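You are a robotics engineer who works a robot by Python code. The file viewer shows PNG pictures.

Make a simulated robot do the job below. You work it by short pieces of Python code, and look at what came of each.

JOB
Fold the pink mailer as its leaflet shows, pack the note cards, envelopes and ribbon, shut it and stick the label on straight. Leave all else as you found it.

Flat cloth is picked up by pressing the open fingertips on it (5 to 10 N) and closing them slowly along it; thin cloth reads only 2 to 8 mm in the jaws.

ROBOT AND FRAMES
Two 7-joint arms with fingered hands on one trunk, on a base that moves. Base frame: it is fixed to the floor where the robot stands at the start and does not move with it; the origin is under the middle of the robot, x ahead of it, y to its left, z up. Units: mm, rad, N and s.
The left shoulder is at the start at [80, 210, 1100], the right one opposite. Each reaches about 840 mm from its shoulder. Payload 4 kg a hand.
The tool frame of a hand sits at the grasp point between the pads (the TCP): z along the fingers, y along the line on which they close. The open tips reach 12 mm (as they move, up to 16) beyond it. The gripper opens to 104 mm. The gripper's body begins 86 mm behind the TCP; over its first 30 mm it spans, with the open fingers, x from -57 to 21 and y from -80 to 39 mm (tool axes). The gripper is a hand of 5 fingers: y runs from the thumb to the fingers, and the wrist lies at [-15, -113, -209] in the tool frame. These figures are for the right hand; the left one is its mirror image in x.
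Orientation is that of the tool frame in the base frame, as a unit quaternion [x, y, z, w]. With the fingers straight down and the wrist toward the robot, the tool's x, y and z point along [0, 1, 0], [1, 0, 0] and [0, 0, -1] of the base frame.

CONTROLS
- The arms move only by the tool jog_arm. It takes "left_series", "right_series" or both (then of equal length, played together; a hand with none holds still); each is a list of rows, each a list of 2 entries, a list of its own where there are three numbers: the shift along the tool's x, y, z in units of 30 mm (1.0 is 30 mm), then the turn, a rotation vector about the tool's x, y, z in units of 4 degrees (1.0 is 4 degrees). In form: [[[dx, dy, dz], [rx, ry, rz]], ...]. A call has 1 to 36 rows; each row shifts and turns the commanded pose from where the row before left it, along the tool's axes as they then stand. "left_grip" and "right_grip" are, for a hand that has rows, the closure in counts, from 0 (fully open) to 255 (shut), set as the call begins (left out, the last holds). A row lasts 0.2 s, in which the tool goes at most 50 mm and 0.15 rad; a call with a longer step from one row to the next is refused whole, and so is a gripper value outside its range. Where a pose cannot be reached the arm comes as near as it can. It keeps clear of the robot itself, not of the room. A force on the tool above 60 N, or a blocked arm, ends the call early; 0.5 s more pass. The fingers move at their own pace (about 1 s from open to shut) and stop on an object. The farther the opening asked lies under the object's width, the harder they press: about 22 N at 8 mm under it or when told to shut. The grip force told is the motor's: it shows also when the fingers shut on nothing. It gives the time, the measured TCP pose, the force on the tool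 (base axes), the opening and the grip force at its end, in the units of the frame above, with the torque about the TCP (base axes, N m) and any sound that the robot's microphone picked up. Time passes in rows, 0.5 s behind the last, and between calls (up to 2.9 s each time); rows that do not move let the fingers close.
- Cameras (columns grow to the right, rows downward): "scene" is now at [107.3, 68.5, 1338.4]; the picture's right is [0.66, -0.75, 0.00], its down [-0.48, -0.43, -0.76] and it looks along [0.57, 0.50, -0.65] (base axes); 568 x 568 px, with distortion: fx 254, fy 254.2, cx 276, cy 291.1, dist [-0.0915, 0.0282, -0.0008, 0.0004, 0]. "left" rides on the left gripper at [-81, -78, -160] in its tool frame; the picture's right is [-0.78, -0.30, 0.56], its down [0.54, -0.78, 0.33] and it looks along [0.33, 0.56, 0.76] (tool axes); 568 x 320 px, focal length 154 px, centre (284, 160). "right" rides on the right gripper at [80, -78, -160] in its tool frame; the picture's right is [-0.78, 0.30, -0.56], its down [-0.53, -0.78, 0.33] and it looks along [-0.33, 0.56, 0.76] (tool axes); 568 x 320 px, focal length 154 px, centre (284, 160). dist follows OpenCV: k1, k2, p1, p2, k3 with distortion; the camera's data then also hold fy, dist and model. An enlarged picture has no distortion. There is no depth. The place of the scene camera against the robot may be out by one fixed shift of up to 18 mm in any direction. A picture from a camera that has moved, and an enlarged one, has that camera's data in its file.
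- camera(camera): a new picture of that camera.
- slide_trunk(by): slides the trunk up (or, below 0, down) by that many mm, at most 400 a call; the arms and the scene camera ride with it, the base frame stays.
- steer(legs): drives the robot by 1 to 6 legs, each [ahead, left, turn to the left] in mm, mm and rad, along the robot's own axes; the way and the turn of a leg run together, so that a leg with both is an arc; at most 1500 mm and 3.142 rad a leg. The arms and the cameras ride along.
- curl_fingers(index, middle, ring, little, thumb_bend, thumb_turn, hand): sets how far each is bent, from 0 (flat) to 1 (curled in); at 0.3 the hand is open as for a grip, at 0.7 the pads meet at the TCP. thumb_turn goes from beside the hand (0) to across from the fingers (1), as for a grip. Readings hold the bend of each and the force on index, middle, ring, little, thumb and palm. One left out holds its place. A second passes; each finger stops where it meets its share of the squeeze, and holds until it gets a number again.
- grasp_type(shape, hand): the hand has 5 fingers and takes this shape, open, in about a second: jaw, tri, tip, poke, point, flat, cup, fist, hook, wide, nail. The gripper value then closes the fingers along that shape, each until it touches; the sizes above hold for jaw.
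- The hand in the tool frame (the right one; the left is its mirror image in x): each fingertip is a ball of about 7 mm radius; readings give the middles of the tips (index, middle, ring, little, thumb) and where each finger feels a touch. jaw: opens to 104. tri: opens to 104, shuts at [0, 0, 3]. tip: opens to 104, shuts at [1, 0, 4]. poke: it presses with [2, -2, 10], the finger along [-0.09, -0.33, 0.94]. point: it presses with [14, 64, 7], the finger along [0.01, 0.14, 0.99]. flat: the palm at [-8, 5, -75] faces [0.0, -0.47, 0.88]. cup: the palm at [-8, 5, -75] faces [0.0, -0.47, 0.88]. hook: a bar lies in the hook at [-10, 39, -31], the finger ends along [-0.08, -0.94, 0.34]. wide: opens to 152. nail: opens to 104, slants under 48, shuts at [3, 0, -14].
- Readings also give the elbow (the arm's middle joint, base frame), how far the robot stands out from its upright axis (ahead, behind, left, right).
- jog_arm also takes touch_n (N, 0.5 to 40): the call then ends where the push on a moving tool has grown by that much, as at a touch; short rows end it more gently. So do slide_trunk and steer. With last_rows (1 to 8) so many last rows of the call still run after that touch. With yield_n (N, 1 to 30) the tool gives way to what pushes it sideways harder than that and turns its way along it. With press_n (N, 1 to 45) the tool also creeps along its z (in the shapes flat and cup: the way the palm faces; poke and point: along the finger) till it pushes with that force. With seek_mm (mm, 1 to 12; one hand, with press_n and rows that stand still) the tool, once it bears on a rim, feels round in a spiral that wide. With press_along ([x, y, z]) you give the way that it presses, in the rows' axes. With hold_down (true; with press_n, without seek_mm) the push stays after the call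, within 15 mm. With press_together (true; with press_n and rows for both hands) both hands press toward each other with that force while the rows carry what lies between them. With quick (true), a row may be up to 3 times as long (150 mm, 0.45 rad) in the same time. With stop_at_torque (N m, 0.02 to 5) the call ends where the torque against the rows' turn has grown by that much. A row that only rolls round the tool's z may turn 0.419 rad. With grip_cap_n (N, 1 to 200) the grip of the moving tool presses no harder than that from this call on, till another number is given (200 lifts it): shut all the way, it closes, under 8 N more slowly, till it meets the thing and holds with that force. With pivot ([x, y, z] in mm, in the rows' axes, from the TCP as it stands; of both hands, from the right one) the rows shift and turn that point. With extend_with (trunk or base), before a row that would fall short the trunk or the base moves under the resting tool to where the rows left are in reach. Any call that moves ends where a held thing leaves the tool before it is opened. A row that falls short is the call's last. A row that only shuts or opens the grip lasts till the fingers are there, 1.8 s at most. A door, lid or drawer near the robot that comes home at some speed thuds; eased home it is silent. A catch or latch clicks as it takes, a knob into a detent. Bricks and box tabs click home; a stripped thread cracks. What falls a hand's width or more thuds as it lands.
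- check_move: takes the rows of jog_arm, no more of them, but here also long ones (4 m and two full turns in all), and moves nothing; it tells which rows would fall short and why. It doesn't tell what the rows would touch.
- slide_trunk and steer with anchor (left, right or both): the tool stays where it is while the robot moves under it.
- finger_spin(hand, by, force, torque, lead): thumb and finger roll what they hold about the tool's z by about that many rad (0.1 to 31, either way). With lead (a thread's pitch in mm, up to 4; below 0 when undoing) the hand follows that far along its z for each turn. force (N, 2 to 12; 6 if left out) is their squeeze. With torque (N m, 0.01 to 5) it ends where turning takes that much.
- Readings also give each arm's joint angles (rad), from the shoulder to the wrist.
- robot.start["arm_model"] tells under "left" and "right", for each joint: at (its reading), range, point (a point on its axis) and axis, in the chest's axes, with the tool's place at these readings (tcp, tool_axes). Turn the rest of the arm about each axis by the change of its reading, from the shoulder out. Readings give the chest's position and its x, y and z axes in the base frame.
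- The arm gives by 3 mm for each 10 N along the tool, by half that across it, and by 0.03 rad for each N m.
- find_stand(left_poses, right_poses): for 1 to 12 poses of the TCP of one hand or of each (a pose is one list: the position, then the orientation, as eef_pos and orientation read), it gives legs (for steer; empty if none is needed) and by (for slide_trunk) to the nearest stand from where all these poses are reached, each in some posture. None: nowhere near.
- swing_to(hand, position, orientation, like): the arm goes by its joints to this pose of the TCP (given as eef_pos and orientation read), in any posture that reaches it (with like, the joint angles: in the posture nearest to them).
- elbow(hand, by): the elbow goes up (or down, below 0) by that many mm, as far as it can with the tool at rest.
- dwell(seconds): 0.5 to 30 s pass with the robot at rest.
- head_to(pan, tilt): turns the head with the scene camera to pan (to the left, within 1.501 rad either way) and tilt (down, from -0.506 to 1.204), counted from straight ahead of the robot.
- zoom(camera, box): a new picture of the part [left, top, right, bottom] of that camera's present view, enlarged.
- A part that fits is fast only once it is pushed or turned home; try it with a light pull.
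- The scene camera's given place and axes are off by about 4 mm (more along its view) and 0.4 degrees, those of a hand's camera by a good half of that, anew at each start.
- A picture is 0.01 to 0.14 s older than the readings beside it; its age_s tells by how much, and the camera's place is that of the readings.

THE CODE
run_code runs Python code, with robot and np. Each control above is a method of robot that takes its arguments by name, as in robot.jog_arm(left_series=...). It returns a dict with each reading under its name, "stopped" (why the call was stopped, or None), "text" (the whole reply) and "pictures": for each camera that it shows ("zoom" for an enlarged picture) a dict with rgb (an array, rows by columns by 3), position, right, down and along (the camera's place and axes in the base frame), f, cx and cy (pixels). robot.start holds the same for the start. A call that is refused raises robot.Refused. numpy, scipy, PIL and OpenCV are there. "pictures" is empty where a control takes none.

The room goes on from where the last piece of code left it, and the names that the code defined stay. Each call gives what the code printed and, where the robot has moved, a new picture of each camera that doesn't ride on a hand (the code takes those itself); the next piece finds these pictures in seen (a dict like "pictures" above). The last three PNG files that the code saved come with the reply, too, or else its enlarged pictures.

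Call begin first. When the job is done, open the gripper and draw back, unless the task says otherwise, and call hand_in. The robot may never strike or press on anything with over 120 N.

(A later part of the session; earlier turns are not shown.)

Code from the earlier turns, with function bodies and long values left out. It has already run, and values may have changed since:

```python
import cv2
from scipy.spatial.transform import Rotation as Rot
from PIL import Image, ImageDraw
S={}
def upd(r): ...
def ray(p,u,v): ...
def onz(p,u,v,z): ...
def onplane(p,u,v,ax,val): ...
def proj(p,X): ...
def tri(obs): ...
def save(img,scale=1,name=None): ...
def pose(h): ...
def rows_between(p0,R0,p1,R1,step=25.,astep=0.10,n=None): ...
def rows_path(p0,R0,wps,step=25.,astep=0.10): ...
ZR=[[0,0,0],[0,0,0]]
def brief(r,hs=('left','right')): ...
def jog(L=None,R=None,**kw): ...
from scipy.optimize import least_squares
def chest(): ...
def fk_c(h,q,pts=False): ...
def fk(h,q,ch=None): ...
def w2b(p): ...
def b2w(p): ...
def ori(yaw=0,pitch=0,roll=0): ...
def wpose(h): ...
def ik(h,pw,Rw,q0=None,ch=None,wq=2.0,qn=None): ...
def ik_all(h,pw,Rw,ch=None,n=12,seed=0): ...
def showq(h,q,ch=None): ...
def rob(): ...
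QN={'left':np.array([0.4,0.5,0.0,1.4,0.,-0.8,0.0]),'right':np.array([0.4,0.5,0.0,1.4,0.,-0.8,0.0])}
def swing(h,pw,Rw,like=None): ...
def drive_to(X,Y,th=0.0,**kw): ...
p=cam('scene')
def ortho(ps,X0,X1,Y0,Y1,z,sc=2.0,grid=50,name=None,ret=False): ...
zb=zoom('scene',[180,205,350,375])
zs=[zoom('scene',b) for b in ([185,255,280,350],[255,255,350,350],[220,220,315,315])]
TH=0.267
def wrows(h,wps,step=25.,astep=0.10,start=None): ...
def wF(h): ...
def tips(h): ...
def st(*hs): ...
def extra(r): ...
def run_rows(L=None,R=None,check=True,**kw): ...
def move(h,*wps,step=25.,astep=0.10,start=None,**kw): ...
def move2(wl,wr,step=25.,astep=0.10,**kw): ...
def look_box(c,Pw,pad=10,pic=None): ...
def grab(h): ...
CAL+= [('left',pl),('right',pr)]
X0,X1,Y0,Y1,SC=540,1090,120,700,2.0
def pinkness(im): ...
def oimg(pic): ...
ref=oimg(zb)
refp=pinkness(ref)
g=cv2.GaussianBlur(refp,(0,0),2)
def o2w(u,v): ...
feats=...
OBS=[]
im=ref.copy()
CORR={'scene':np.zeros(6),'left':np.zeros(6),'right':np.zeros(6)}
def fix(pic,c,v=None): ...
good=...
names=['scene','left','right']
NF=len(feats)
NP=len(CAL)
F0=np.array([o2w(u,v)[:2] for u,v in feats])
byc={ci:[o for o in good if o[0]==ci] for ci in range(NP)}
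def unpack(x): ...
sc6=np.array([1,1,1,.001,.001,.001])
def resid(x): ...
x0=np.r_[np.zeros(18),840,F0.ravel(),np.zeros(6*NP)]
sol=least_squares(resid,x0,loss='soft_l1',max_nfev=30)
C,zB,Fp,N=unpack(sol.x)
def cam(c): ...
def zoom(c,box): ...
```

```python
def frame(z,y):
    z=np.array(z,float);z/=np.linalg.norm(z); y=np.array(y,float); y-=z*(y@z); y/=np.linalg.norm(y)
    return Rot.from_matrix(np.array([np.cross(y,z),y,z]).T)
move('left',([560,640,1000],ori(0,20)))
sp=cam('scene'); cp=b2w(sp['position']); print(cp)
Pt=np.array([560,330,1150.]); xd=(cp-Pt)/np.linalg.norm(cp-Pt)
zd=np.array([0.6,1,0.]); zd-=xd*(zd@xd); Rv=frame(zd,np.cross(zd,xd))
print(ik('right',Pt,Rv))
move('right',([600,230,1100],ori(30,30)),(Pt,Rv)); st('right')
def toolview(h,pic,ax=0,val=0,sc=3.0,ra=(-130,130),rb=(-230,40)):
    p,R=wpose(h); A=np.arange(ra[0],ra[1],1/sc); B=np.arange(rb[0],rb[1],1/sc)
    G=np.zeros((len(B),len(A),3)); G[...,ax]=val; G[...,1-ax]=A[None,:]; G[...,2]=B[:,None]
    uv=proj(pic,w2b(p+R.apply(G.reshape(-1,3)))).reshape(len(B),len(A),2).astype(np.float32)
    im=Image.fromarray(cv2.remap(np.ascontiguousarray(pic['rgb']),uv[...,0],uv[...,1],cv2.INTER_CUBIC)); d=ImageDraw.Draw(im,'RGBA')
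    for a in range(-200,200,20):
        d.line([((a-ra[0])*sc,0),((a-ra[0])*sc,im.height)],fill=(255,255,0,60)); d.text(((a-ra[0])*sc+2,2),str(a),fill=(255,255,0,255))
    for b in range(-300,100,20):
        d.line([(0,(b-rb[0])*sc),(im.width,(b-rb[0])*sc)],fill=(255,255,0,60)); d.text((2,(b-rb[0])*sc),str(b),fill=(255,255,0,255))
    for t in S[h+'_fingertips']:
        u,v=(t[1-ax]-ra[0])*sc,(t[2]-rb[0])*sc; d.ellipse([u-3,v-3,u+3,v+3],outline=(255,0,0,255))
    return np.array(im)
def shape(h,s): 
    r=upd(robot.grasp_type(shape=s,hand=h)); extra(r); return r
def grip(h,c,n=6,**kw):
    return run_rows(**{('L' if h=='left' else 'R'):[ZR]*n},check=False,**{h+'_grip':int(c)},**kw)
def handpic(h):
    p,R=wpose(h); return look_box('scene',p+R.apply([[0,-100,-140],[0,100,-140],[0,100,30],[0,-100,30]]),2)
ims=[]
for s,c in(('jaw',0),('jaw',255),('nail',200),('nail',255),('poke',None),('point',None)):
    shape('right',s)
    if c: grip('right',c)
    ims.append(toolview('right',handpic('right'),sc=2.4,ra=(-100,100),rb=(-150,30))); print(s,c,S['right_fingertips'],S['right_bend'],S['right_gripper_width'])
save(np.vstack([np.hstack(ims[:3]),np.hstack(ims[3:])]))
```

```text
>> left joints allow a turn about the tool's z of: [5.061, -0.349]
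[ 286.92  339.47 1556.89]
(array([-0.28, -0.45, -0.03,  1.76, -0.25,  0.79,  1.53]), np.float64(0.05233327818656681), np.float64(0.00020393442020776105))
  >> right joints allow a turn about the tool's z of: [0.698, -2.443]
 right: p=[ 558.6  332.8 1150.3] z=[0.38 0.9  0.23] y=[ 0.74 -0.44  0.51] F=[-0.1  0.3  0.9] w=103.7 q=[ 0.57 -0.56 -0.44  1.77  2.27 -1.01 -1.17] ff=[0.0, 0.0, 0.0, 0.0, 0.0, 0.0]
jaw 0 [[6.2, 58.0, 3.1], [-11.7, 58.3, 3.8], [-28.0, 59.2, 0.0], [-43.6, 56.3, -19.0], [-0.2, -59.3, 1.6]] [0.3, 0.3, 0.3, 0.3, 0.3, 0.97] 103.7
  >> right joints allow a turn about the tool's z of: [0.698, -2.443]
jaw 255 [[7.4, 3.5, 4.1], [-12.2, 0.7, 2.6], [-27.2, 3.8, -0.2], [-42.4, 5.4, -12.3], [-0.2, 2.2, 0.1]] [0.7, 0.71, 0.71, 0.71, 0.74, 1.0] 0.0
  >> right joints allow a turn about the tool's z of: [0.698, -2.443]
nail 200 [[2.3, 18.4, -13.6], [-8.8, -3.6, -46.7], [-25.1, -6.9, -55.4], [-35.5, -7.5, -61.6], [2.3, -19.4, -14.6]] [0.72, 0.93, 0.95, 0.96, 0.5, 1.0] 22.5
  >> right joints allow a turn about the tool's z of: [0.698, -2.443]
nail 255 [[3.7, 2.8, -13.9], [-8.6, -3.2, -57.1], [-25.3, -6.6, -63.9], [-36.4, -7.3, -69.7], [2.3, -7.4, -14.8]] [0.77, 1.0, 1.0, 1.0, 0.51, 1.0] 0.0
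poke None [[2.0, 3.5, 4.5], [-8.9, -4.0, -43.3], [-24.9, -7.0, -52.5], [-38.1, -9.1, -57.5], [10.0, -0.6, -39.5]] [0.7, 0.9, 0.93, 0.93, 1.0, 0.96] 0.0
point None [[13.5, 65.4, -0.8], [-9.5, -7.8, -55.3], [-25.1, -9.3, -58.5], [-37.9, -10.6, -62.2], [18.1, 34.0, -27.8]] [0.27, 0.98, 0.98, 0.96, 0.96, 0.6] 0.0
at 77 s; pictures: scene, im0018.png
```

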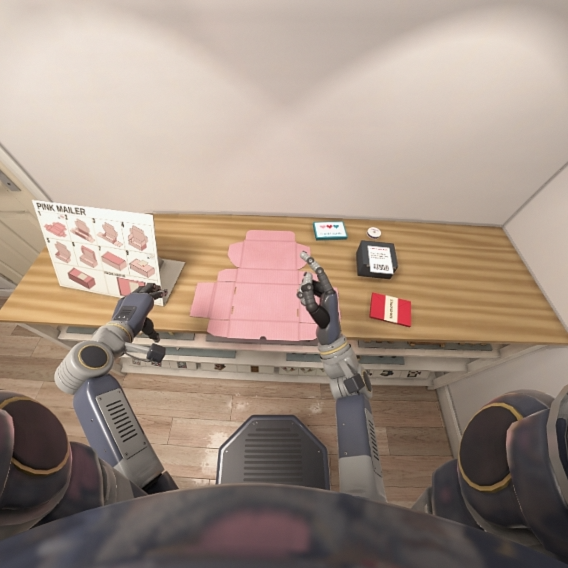

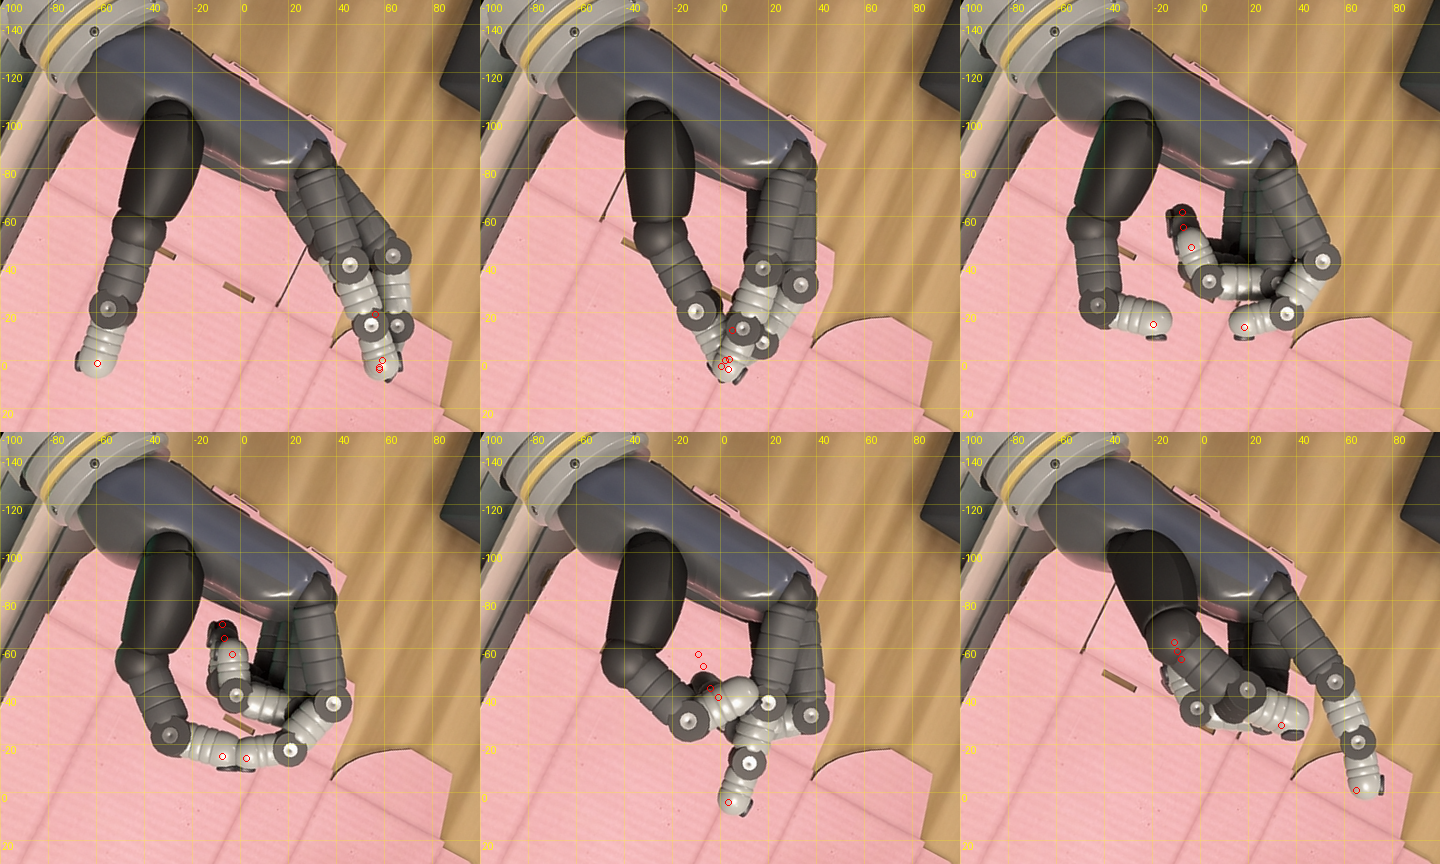

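```python
def curl(h,**kw):
    r=upd(robot.curl_fingers(hand=h,**kw)); extra(r); return r
ims=[]
def shot(tag):
    ims.append(toolview('right',handpic('right'),sc=2.0,ra=(-100,140),rb=(-150,30))); print(tag,S['right_fingertips'],S['right_bend'],S['right_gripper_width'])
curl('right',index=0); shot('point idx0')
curl('right',thumb_bend=1,thumb_turn=1); shot('idx0 thumb in')
curl('right',index=0,middle=0,ring=0,little=0,thumb_bend=0,thumb_turn=0); shot('all 0')
shape('right','hook'); shot('hook')
shape('right','tip'); grip('right',220); shot('tip 220')
shape('right','jaw'); grip('right',200); shot('jaw 200')
save(np.vstack([np.hstack(ims[:3]),np.hstack(ims[3:])]))
```

```text
point idx0 [[11.5, 91.6, -17.6], [-11.0, -7.4, -57.6], [-24.6, -9.6, -63.1], [-36.2, -9.9, -66.2], [17.9, 29.5, -26.5]] [0.04, 1.0, 1.0, 0.99, 0.98, 0.87] 46.6
idx0 thumb in [[11.7, 99.0, -27.7], [-11.0, -7.4, -57.6], [-24.6, -9.6, -63.1], [-36.2, -9.9, -66.2], [12.9, 37.3, -34.4]] [0.0, 1.0, 1.0, 0.99, 1.0, 0.92] 48.0
all 0 [[11.7, 96.0, -24.7], [-10.4, 0.3, -33.3], [-25.6, -4.8, -38.2], [-39.5, -5.4, -44.3], [46.9, -51.9, -5.2]] [0.0, 0.85, 0.85, 0.86, 0.33, 0.69] 138.4
hook [[7.7, 34.1, -16.2], [-11.0, 38.2, -9.7], [-29.3, 32.7, -14.8], [-47.3, 24.7, -28.2], [49.4, 49.0, -41.8]] [0.58, 0.52, 0.55, 0.62, 0.76, 0.18] 40.1
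  >> right joints allow a turn about the tool's z of: [0.698, -2.443]
tip 220 [[0.3, 13.8, 4.4], [-8.3, -4.4, -47.9], [-25.1, -6.9, -55.5], [-36.9, -7.6, -62.1], [-0.1, -14.7, 3.5]] [0.65, 0.93, 0.95, 0.96, 0.64, 1.0] 15.9
  >> right joints allow a turn about the tool's z of: [0.698, -2.443]
jaw 200 [[6.3, 18.3, 4.6], [-10.7, 18.4, 3.9], [-28.0, 18.3, 0.1], [-42.7, 21.4, -11.5], [-0.3, -19.4, 2.9]] [0.61, 0.61, 0.61, 0.61, 0.62, 1.0] 21.0
at 90 s; pictures: scene, im0019.png
```

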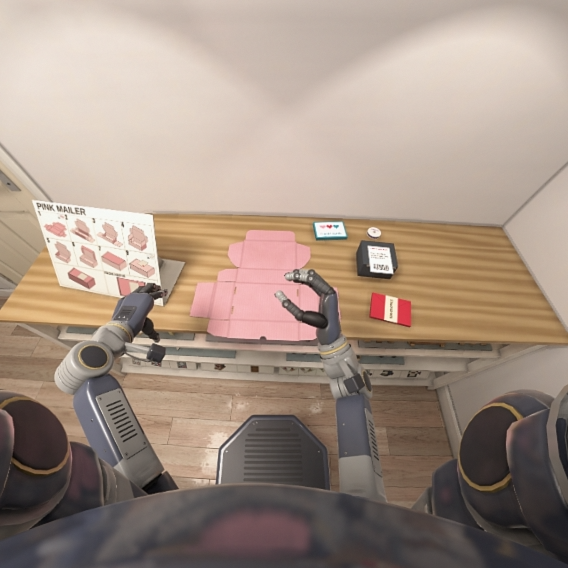

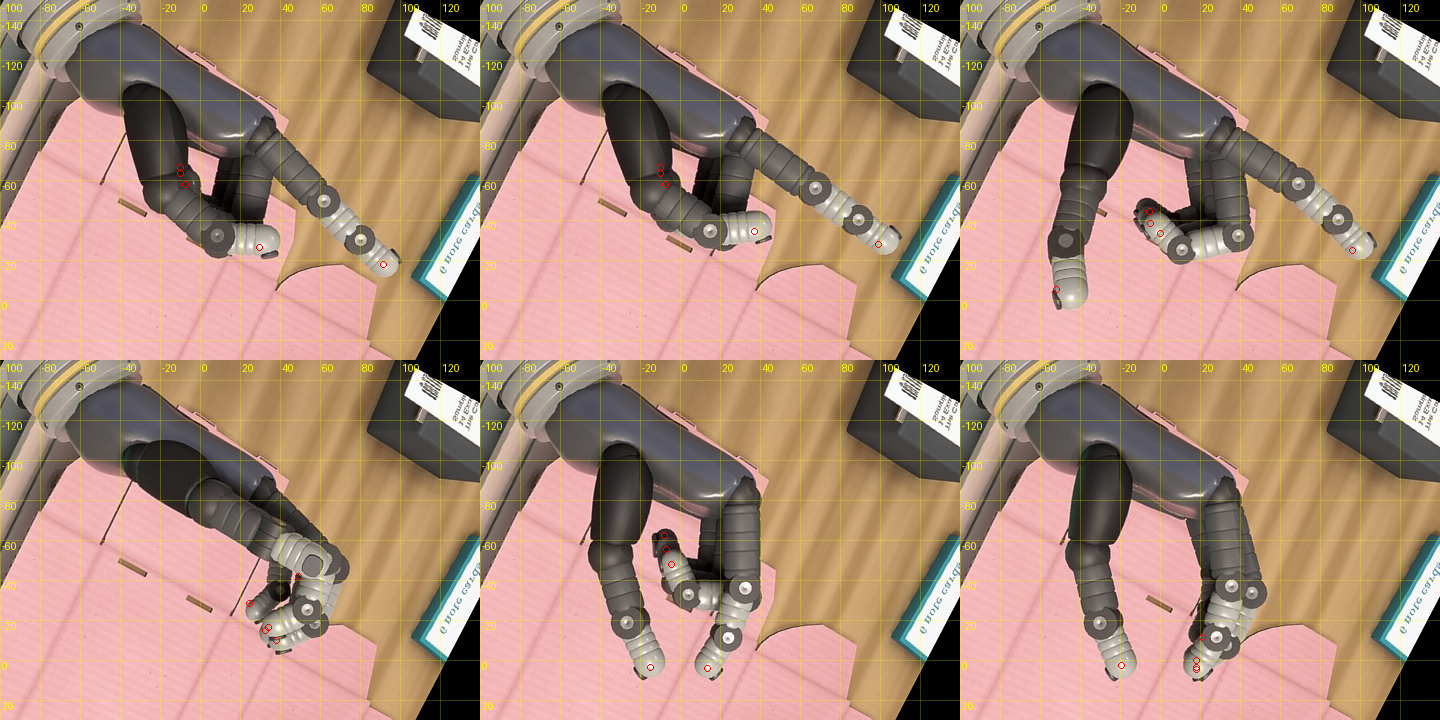

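```python
def at(tipl,P,R): return (np.array(P,float)-R.apply(np.array(tipl,float)),R)
def tl(h,i=0): return np.array(S[h+'_fingertips'][i],float)
def lance(h):
    shape(h,'point'); curl(h,index=0,middle=1,ring=1,little=1,thumb_bend=1,thumb_turn=1); curl(h,index=0,thumb_bend=1)
lance('right'); print(S['right_fingertips'],S['right_bend'])
shape('left','poke'); print(S['left_fingertips'])
TR=tl('right'); TLp=tl('left')
print(rob(),S['chest position'])
for yw in (0,20,40):
  for pt in (40,30):
    P_,R_=at(TR,[585,350,810],ori(yw,pt)); q,e,_=ik('right',P_,R_,QN['right']); print(yw,pt,round(e,1),end=' '); showq('right',q)
for yw in (-45,-70,-90):
    P_,R_=at(TLp,[725,420,830],ori(yw,10)); q,e,_=ik('left',P_,R_,QN['left']); print(yw,round(e,1),end=' '); showq('left',q)
print(onz(cam('scene'),1,1,0)[:0], b2w(onz(fix(p,'scene'),165,305,822)), b2w(onz(fix(p,'scene'),185,262,822)))
```

```text
[[10.9, 95.7, -24.0], [-9.6, -6.4, -57.0], [-24.2, -9.9, -62.2], [-37.5, -10.3, -67.9], [12.0, 35.4, -34.4]] [0.0, 1.0, 1.0, 1.0, 1.0, 0.92]
[[-2.8, 2.4, 2.9], [8.9, -3.4, -45.6], [24.8, -6.6, -51.1], [37.4, -8.9, -55.6], [-9.3, 0.5, -39.6]]
(array([177.8 , 344.91]), 0.04099999999999998) [81.7, 381.3, 1350.1]
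0 40 0.1 right [ 1.13 -0.43 -0.93  0.54 -0.13  1.02 -0.31] elbow [ 189.  250. 1082.] wrist [306. 324. 815.]
0 30 0.0 right [ 0.88 -0.56 -0.76  0.9   0.01  0.66 -0.41] elbow [ 142.  256. 1103.] wrist [311. 324. 863.]
20 40 0.1 right [ 0.24 -0.23 -0.56  0.72  0.03  0.81 -0.14] elbow [ 182.  144. 1061.] wrist [331. 230. 815.]
20 30 0.0 right [ 0.18 -0.37 -0.42  1.04 -0.05  0.45 -0.13] elbow [ 142.  146. 1076.] wrist [336. 232. 863.]
40 40 0.1 right [ 1.39 -0.25 -0.69  0.71  1.55 -1.14 -2.62] elbow [ 234.  223. 1063.] wrist [388. 151. 815.]
40 30 0.1 right [ 0.93 -0.33 -0.45  1.03  1.49 -0.9  -2.33] elbow [ 187.  222. 1072.] wrist [392. 154. 864.]
-45 0.0 left [ 0.07  0.36 -0.25  1.01  0.79 -0.8  -1.04] elbow [ 335.  572. 1063.] wrist [ 631.  539. 1019.]
-70 0.1 left [-0.02  0.58  0.01  0.68  0.87 -1.13 -1.58] elbow [ 398.  560. 1089.] wrist [ 690.  568. 1019.]
-90 0.2 left [-0.04  0.9   0.33  0.16  0.58 -1.27 -1.99] elbow [ 473.  550. 1149.] wrist [ 743.  571. 1019.]
[] [684.21 727.64 822.  ] [870.33 701.99 822.  ]
at 96 s; pictures: scene
```

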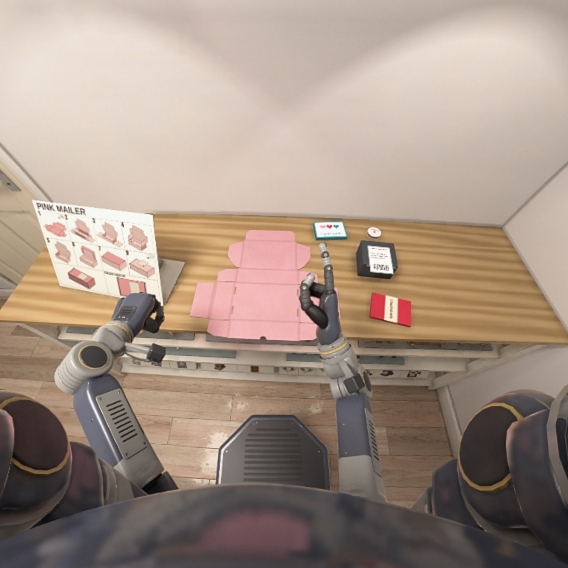

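```python
move2([([540,520,1050],ori(-20,20))],[([540,180,1050],ori(20,30))])
drive_to(200,389,0); upd(robot.slide_trunk(by=-80)); upd(robot.head_to(pan=0.0,tilt=0.95))
RLh=ori(-55,10)
move('left',at(TLp,[725,430,900],RLh),at(TLp,[725,430,845],RLh)); st('left'); print(tips('left')[0])
def rel(h,d,n=None,step=25.,**kw):
    p,R=wpose(h); rows=rows_between(p,R,p+np.array(d,float),R,step=step,n=n)
    return run_rows(**{('L' if h=='left' else 'R'):rows},**kw)
r=rel('left',[0,0,-22],n=22,touch_n=3); print(r['stopped']); st('left'); print(tips('left')[0],S['left_fingertips'][0])
```

```text
>> left joints allow a turn about the tool's z of: [1.222, 0.0] | right joints allow a turn about the tool's z of: [0.0, -1.222]
robot (array([201.97, 391.59]), 0.0) None
  >> left joints allow a turn about the tool's z of: [2.443, -3.665]
 left: p=[727.9 433.8 846.9] z=[ 0.1  -0.14 -0.98] y=[ 0.56 -0.81  0.17] F=[ 0.5 -0.  -0.3] w=0.0 q=[ 0.26  0.35 -0.47  1.37  0.75 -1.09 -0.87] ff=[0.0, 0.0, 0.1, 0.0, 0.0, 0.0]
[727.09 432.31 844.6 ]
  >> left joints allow a turn about the tool's z of: [2.269, -3.665] | stopped in row 16 (left hand): the force on the tool changed by as much as was asked; the commanded pose now lies on the row's line, as far along as the tool got
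stopped in row 16 (left hand): the force on the tool changed by as much as was asked; the commanded pose now lies on the row's line, as far along as the tool got
 left: p=[726.4 435.5 832.5] z=[ 0.1  -0.14 -0.98] y=[ 0.56 -0.81  0.17] F=[-0.2  0.4  0.2] w=0.0 q=[ 0.25  0.34 -0.47  1.33  0.76 -1.06 -0.9 ] ff=[0.8, 0.0, 0.0, 0.0, 0.1, 0.0]
[724.95 433.41 829.5 ] [-2.4, 0.3, 3.1]
at 110 s; pictures: scene
```

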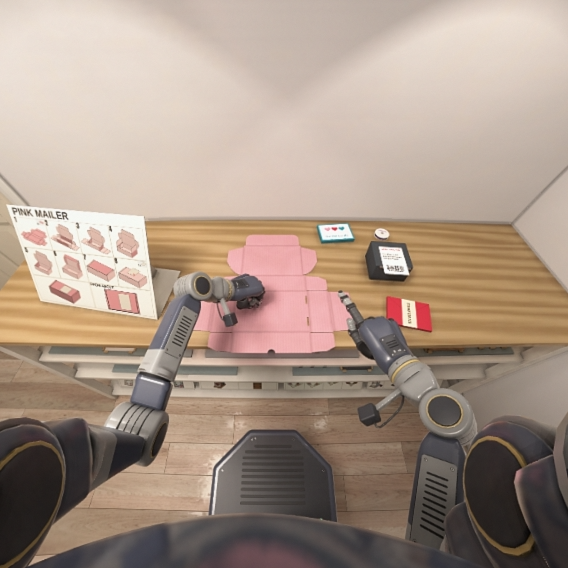

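```python
ZB=822.5
move('left',at(TLp,[725,470,890],RLh))
Rf=ori(20,36)
move('right',at(TR,[530,340,900],Rf),at(TR,[535,340,808],Rf)); st('right'); print(tips('right'))
move('right',at(TR,[583,345,808],Rf),step=8,touch_n=3); st('right'); print(tips('right')[0])
def box_zoom(X0=560,X1=1060,Y0=130,Y1=650,Z1=900,c='scene',sc=1.8):
    z=look_box(c,[[x,y,z] for x in(X0,X1) for y in(Y0,Y1) for z in(ZB,Z1)],2)
    if sc: save(z,sc)
    return z
z=box_zoom(540,800,230,480,850)
save(cam('left'),2)
```

```text
>> left joints allow a turn about the tool's z of: [2.443, -4.014]
  >> right joints allow a turn about the tool's z of: [0.0, -4.189]
 right: p=[480.5 309.3 728.5] z=[ 0.55  0.2  -0.81] y=[0.76 0.28 0.59] F=[-0.1  0.3  0.2] w=45.7 q=[ 0.37 -0.71 -0.14  1.37  2.23 -0.73 -2.67] ff=[0.0, 0.1, 0.1, 0.0, 0.1, 0.1]
[[535.46 342.49 805.49]
 [447.48 286.93 770.81]
 [446.94 271.19 772.93]
 [448.04 257.42 777.27]
 [484.35 323.32 777.17]]
  >> right joints allow a turn about the tool's z of: [0.0, -3.491]
 right: p=[526.  311.5 730.5] z=[ 0.55  0.2  -0.81] y=[0.76 0.27 0.59] F=[-1.   0.1  0.3] w=45.7 q=[ 0.37 -0.61 -0.21  1.36  2.21 -0.62 -2.61] ff=[0.0, 0.1, 0.1, 0.0, 0.0, 0.1]
[580.93 344.45 807.59]
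at 117 s; pictures: scene, im0020.png, im0021.png
```

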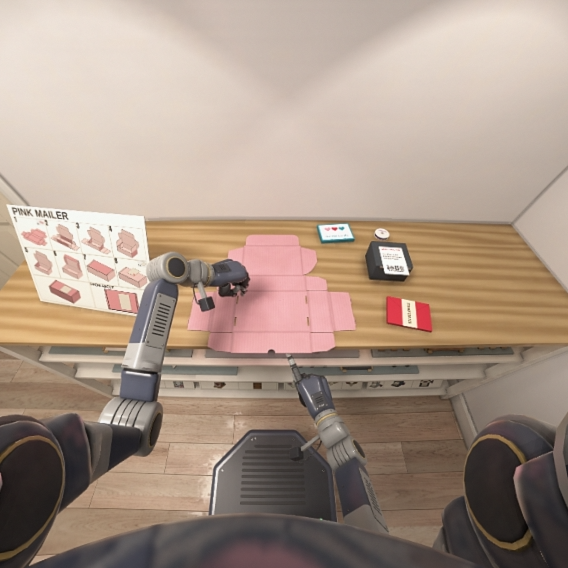

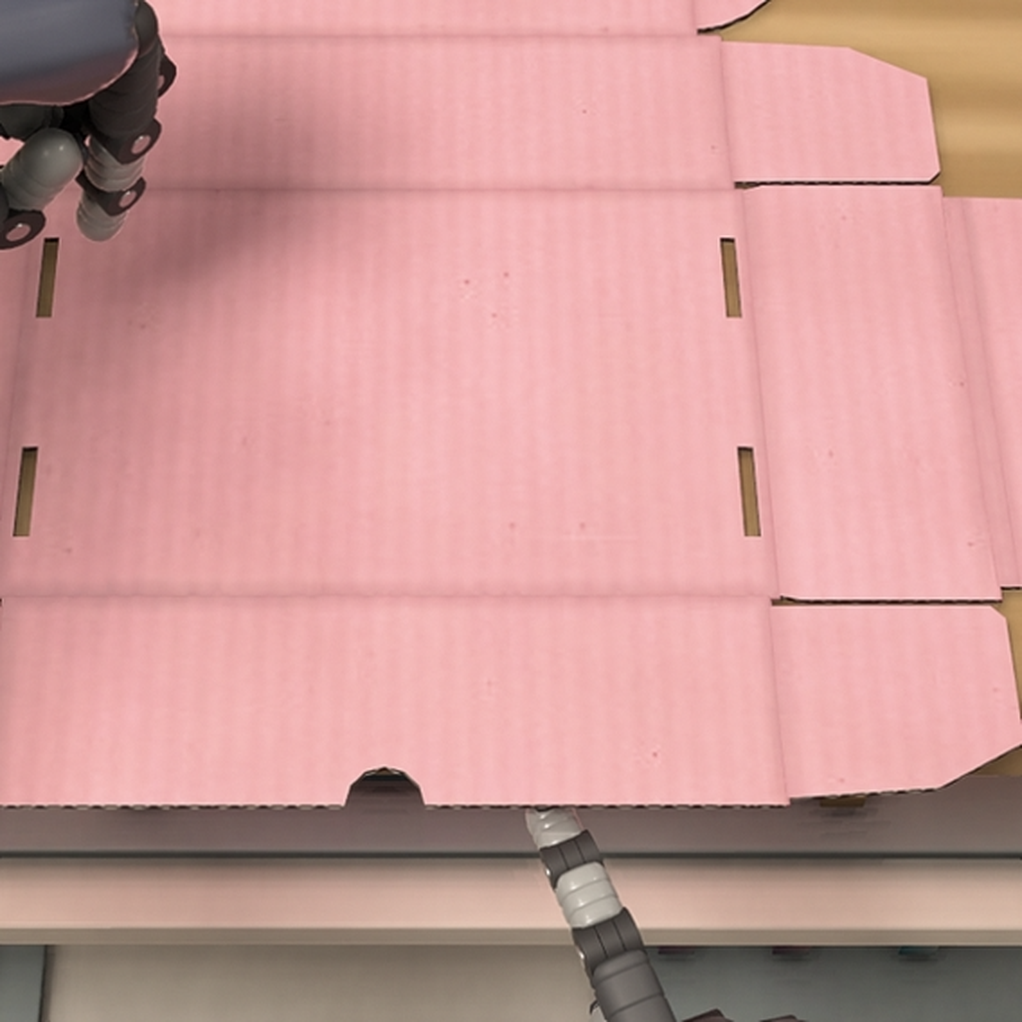

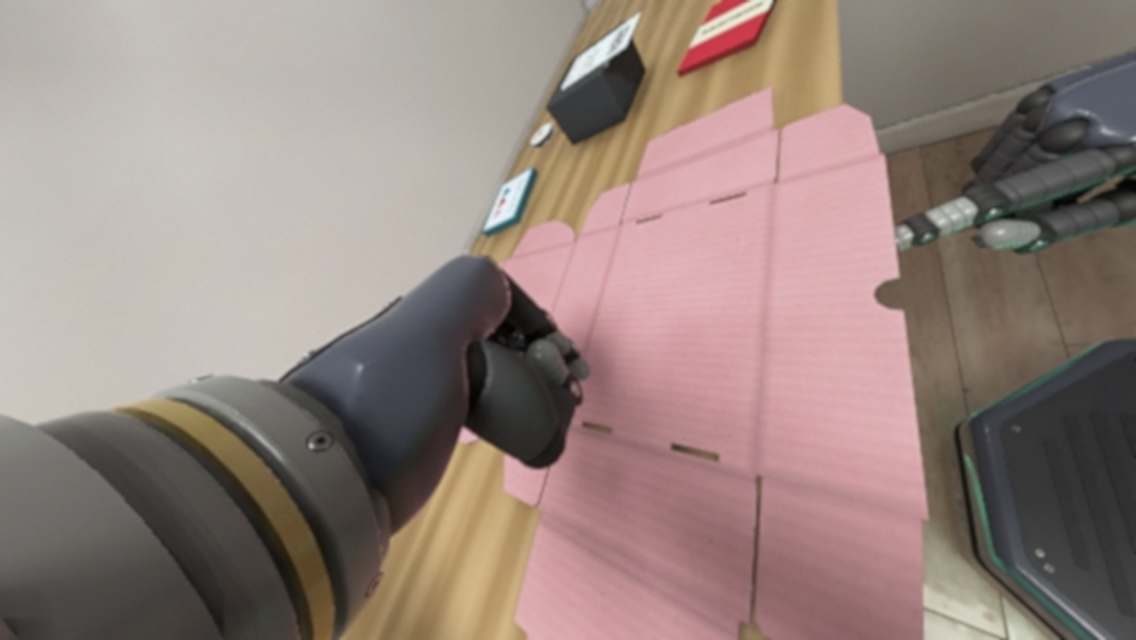

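```python
def T4(R=np.eye(3),t=(0,0,0)):
    M=np.eye(4);M[:3,:3]=R;M[:3,3]=t;return M
def Rz(a): return Rot.from_euler('z',a,degrees=True).as_matrix()
def Ry(a): return Rot.from_euler('y',a,degrees=True).as_matrix()
def rect(a,b,c=None): 
    c=b if c is None else c
    return [(0,-b),(a,-c),(a,c),(0,b)]
def mir(P): return [(u,-v) for u,v in P]
EAR=[(0,2.5),(63,2.5),(67,6),(67,45),(42,58),(0,61)]
DUST=[(0,2),(10,4.5),(20,12),(38,35),(53,62),(53,114),(0,133)]
# name: parent, hinge point in the parent, direction (deg) in the parent, polygon (u out of the hinge, v along it)
PAN={'base':(None,None,None,[(-72.3,-113.5),(72.3,-113.5),(72.3,113.5),(-72.3,113.5)]),
'front':('base',(-72.3,0),180,[(0,-110.5),(63,-110.5),(63,-11),(53,-5),(53,5),(63,11),(63,110.5),(0,110.5)]),
'back':('base',(72.3,0),0,rect(63.5,110.5)),
'lid':('back',(63.5,0),0,rect(140,103)),
'tuck':('lid',(140,0),0,[(0,-98),(38,-98),(51,-92),(57,-78),(57,78),(51,92),(38,98),(0,98)]),
'dL':('lid',(0,103),90,mir(DUST)),'dR':('lid',(0,-103),-90,DUST),
'bL':('back',(0,110.5),90,mir(EAR)),'bR':('back',(0,-110.5),-90,EAR),
'fR':('front',(0,110.5),90,mir(EAR)),'fL':('front',(0,-110.5),-90,EAR),
'sL':('base',(0,113.5),90,rect(64,73.5)),'sR':('base',(0,-113.5),-90,rect(64,73.5)),
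'tL':('sL',(64,0),0,rect(6.5,70)),'tR':('sR',(64,0),0,rect(6.5,70)),
'iL':('tL',(6.5,0),0,rect(61,70,66.5)),'iR':('tR',(6.5,0),0,rect(61,70,66.5))}
BX=dict(x=712.2,y=389.5,z=ZB,yaw=0.,pitch=0.,roll=0.,**{k:0. for k in PAN if k!='base'})
def frames(b=None):
    b=b or BX; Fm={'base':T4(Rot.from_euler('ZYX',[b['yaw'],b['pitch'],b['roll']],degrees=True).as_matrix(),(b['x'],b['y'],b['z']))}
    for k,(par,hp,d,_) in PAN.items():
        if par: Fm[k]=Fm[par]@T4(Rz(d),(hp[0],hp[1],0))@T4(Ry(-b[k]))
    return Fm
def pp(k,u,v,w=0,b=None): return (frames(b)[k]@np.array([u,v,w,1.]))[:3]
def polys(b=None):
    Fm=frames(b); return {k:(Fm[k]@np.array([(u,v,0,1) for u,v in PAN[k][3]]).T).T[:,:3] for k in PAN}
def over(pic,b=None,sc=1.8,pts=None,ret=False,only=None):
    im=Image.fromarray(pic['rgb']); im=im.resize((int(im.width*sc),int(im.height*sc)),Image.LANCZOS); d=ImageDraw.Draw(im,'RGBA')
    for k,P in polys(b).items():
        if only and k not in only: continue
        if ((w2b(P)-pic['position'])@pic['along']).min()<10: continue
        uv=(proj(pic,w2b(P))+.5)*sc; d.line([tuple(q) for q in uv]+[tuple(uv[0])],fill=(0,60,255,130),width=1)
    if pts is not None:
        for q in (proj(pic,w2b(np.array(pts)))+.5)*sc: d.ellipse([q[0]-3,q[1]-3,q[0]+3,q[1]+3],outline=(0,255,0,255))
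    return np.array(im) if ret else save(np.array(im))
def fitb(free,obs,b=None,sc=1.8,quiet=False):
    """obs: (pic,panel,u,v,px,py) with px,py in the saved (scaled) picture"""
    b=dict(b or BX)
    def f(x):
        b.update(zip(free,x)); Fm=frames(b)
        return np.concatenate([(proj(pic,w2b((Fm[k]@np.array([u,v,0,1.]))[:3]))[0]+.5)*sc-[a,c] for pic,k,u,v,a,c in obs]+[0.01*(np.array(x)-x0)])
    x0=np.array([b[k] for k in free]); s=least_squares(f,x0); e=f(s.x)
    if not quiet: print({k:round(float(b[k]),1) for k in free},'res',np.abs(e[:2*len(obs)]).reshape(-1,2).max(1).round(1))
    return b
move('right',at(TR,[585,345,812],Rf),at(TR,[586,345,826],Rf),at(TR,[598,345,845],Rf),step=4); 
r=upd(robot.dwell(seconds=1)); st('right'); print(tips('right')[0])
z=box_zoom(sc=0); over(z)
save(cam('right'),2)
```

```text
>> right joints allow a turn about the tool's z of: [0.0, -3.316]
 right: p=[541.5 314.6 767.1] z=[ 0.56  0.2  -0.81] y=[0.76 0.28 0.59] F=[ 0.  -1.5 -0.7] w=46.1 q=[ 0.29 -0.63 -0.23  1.51  2.18 -0.48 -2.52] ff=[0.4, 0.0, 0.0, 0.0, 0.0, 0.0]
[597.48 343.88 844.93]
at 122 s; pictures: scene, im0022.png, im0023.png
```

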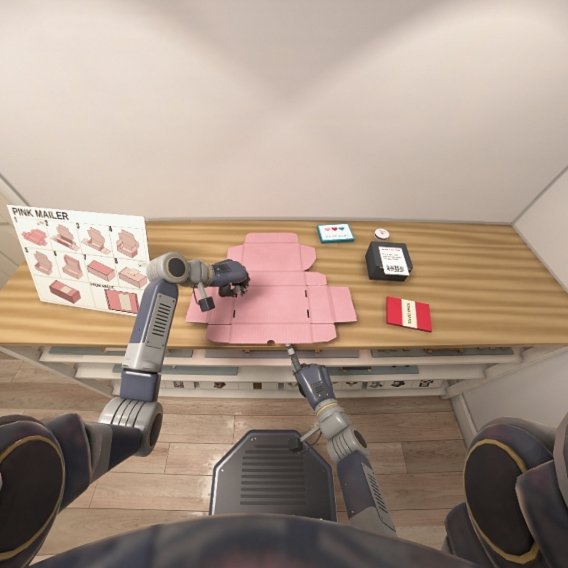

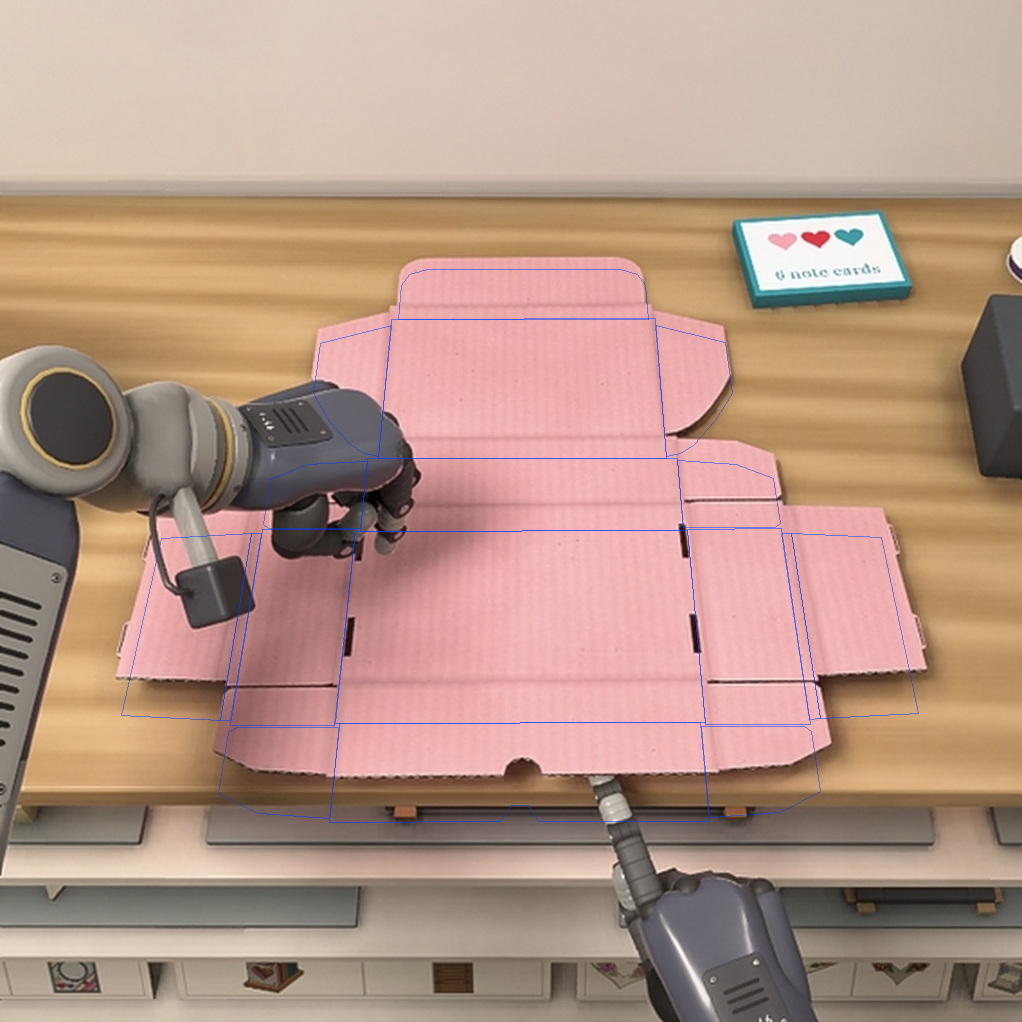

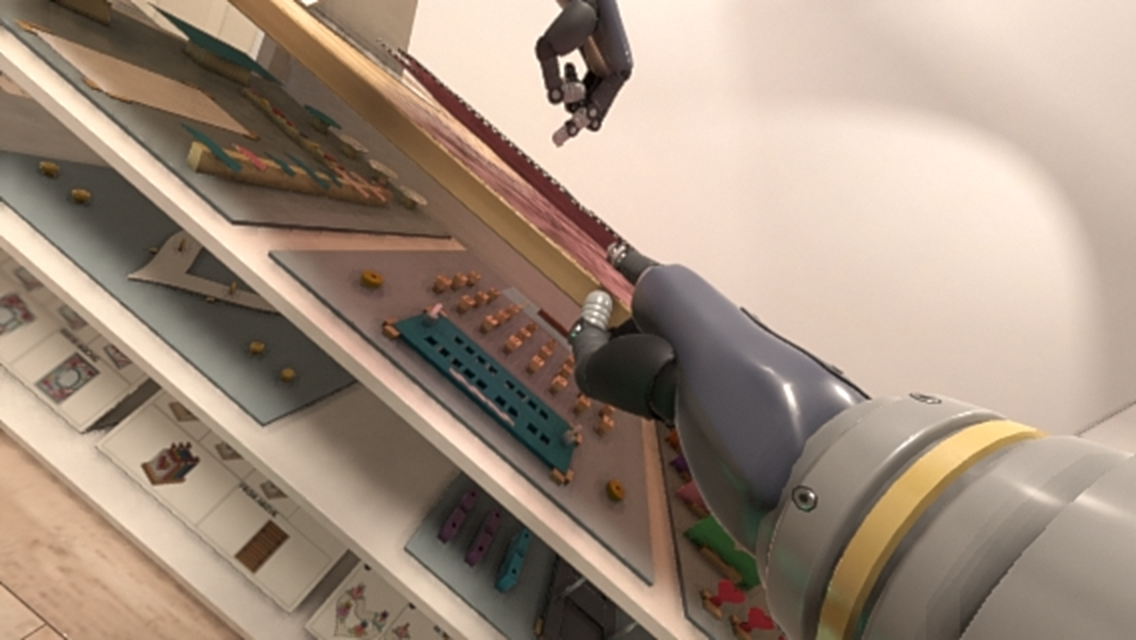

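```python
move('right',at(TR,[586,345,826],Rf),at(TR,[584,345,808],Rf),step=4)
move('right',at(TR,[535,330,806],Rf),at(TR,[520,250,900],Rf))
z=box_zoom(sc=0); over(z)
def chest_at(X,Y,th,zc): return w2b([X,Y,zc]),Rot.from_euler('z',TH+th).as_matrix()
TL=TR*np.array([-1,1,1])
print(b2w(onz(cam('scene'),272,430,150)),b2w(onz(cam('scene'),272,430,250)))
for X,Y,th,zc in((202,390,0,1270),(240,390,0,1270),(220,370,0.25,1270),(240,370,0.25,1300)):
    ch=chest_at(X,Y,th,zc); print('---',X,Y,th,zc)
    for h,T_,P_,R_ in(('left',TL,[585,410,810],ori(-35,36)),('left',TL,[595,410,920],ori(-35,36)),('left',TL,[720,400,830],ori(-20,-5)),('right',TR,[915,250,830],ori(70,-5)),('right',TR,[760,260,950],ori(80,-5))):
        q,e,er=ik(h,*at(T_,P_,R_),QN[h],ch); print(round(e,1),end=' '); showq(h,q,ch)
```

```text
>> right joints allow a turn about the tool's z of: [0.0, -3.491]
  >> right joints allow a turn about the tool's z of: [0.524, -4.363]
[457.56 394.3  150.  ] [446.79 393.14 250.  ]
--- 202 390 0 1270
0.0 left [ 0.86 -0.53 -0.27  1.34  1.47 -1.03 -2.26] elbow [ 167.  475. 1021.] wrist [372. 591. 835.]
0.1 left [ 0.46 -0.63 -0.19  1.8   1.4  -0.82 -1.83] elbow [ 107.  516. 1039.] wrist [382. 591. 945.]
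0.0 left [-0.01  0.05 -0.39  1.67 -0.01 -1.15  0.06] elbow [276. 606. 970.] wrist [ 547.  491. 1031.]
34.0 right [ 0.18  1.15  0.27  0.06  0.34 -1.11 -1.66] elbow [ 543.  135. 1131.] wrist [ 824.   72. 1044.]
0.0 right [ 0.33  0.81 -0.17  1.05  0.7  -1.8  -1.42] elbow [ 473.  110. 1049.] wrist [ 752.   64. 1151.]
--- 240 390 0 1270
0.0 left [ 0.88 -0.61 -0.17  1.37  1.45 -1.14 -2.33] elbow [ 195.  455. 1036.] wrist [372. 591. 835.]
0.1 left [ 0.56 -0.76 -0.15  1.84  1.43 -0.94 -1.96] elbow [ 129.  484. 1066.] wrist [382. 591. 945.]
0.0 left [ 0.   -0.08 -0.41  1.77 -0.06 -1.14  0.06] elbow [275. 606. 973.] wrist [ 547.  491. 1031.]
11.4 right [ 0.2   1.14  0.27  0.06  0.34 -1.16 -1.67] elbow [ 578.  131. 1126.] wrist [ 857.   63. 1036.]
0.0 right [ 0.39  0.7  -0.22  1.25  0.73 -1.87 -1.37] elbow [ 481.  107. 1027.] wrist [ 752.   64. 1151.]
--- 220 370 0.25 1270
0.0 left [ 0.69 -0.44 -0.39  1.29  1.44 -1.   -2.19] elbow [ 153.  479. 1007.] wrist [372. 591. 835.]
0.1 left [ 0.26 -0.51 -0.25  1.75  1.32 -0.82 -1.72] elbow [ 100.  516. 1018.] wrist [382. 591. 945.]
0.0 left [-0.15  0.16 -0.48  1.56  0.06 -1.14  0.04] elbow [274. 604. 972.] wrist [ 547.  491. 1031.]
0.1 right [ 0.46  1.03  0.17  0.26  0.43 -1.28 -1.65] elbow [ 590.  136. 1098.] wrist [ 873.   59. 1031.]
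0.0 right [ 0.64  0.61 -0.15  1.38  0.7  -1.94 -1.39] elbow [ 491.  123. 1013.] wrist [ 752.   64. 1151.]
--- 240 370 0.25 1300
0.0 left [ 0.8  -0.44 -0.36  1.17  1.42 -1.08 -2.33] elbow [ 186.  469. 1037.] wrist [372. 591. 835.]
0.0 left [ 0.41 -0.56 -0.27  1.66  1.38 -0.92 -1.91] elbow [ 123.  487. 1056.] wrist [382. 591. 945.]
0.0 left [-0.13  0.08 -0.5   1.54  0.02 -1.05  0.03] elbow [ 269.  602. 1000.] wrist [ 547.  491. 1031.]
0.1 right [ 0.47  0.93  0.14  0.33  0.47 -1.26 -1.67] elbow [ 592.  137. 1105.] wrist [ 873.   59. 1031.]
0.0 right [ 0.65  0.51 -0.14  1.42  0.67 -1.91 -1.44] elbow [ 486.  131. 1028.] wrist [ 752.   64. 1151.]
at 127 s; pictures: scene, im0024.png
```

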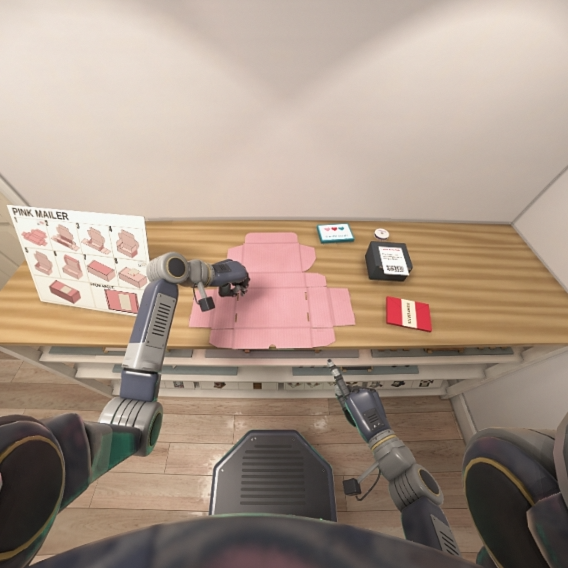

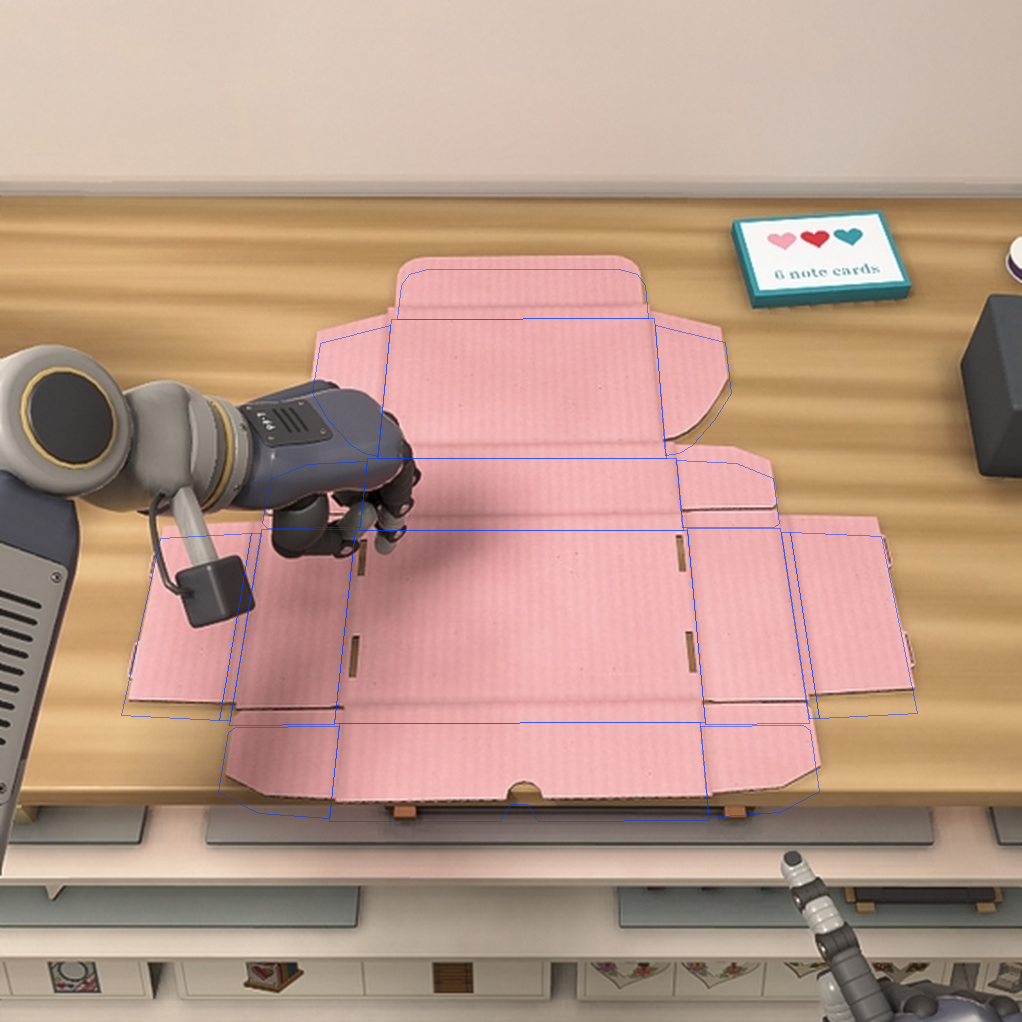

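```python
def touch_down(h,dz=20,tn=3):
    r=rel(h,[0,0,-dz],n=min(36,int(dz)),touch_n=tn); return r
move('left',at(TLp,[715,390,860],RLh),at(TLp,[715,390,836],RLh))
touch_down('left',14,3); rel('left',[0,0,-1.5],n=2); st('left'); print(tips('left')[0])
rel('left',[-35,0,0],n=10); st('left'); print(tips('left')[0])
rel('left',[0,0,50],n=4)
move('left',at(TLp,[600,520,950],RLh))
z=box_zoom(sc=0); BX['x']=712.2+14-35; over(z)
```

```text
>> left joints allow a turn about the tool's z of: [2.443, -3.491]
  >> left joints allow a turn about the tool's z of: [2.443, -3.491] | stopped in row 8 (left hand): the force on the tool changed by as much as was asked; the commanded pose now lies on the row's line, as far along as the tool got
  >> left joints allow a turn about the tool's z of: [2.269, -3.491]
 left: p=[715.8 393.8 833.2] z=[ 0.1  -0.14 -0.98] y=[ 0.57 -0.8   0.18] F=[-0.8 -0.6  1.4] w=0.0 q=[ 0.16  0.32 -0.5   1.35  0.69 -0.99 -0.78] ff=[1.0, 0.0, 0.1, 0.1, 0.0, 0.1]
[712.12 394.11 830.44]
  >> left joints allow a turn about the tool's z of: [2.793, -3.491]
 left: p=[679.8 392.  832.6] z=[ 0.1  -0.14 -0.98] y=[ 0.57 -0.8   0.18] F=[-1.2  0.2  2.5] w=0.0 q=[ 0.18  0.2  -0.5   1.49  0.63 -1.01 -0.77] ff=[1.7, 0.1, 0.1, 0.0, 0.0, 0.0]
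[677.96 391.03 830.11]
  >> left joints allow a turn about the tool's z of: [2.967, -3.84]
  >> left joints allow a turn about the tool's z of: [3.316, -1.92]
at 137 s; pictures: scene, im0025.png
```

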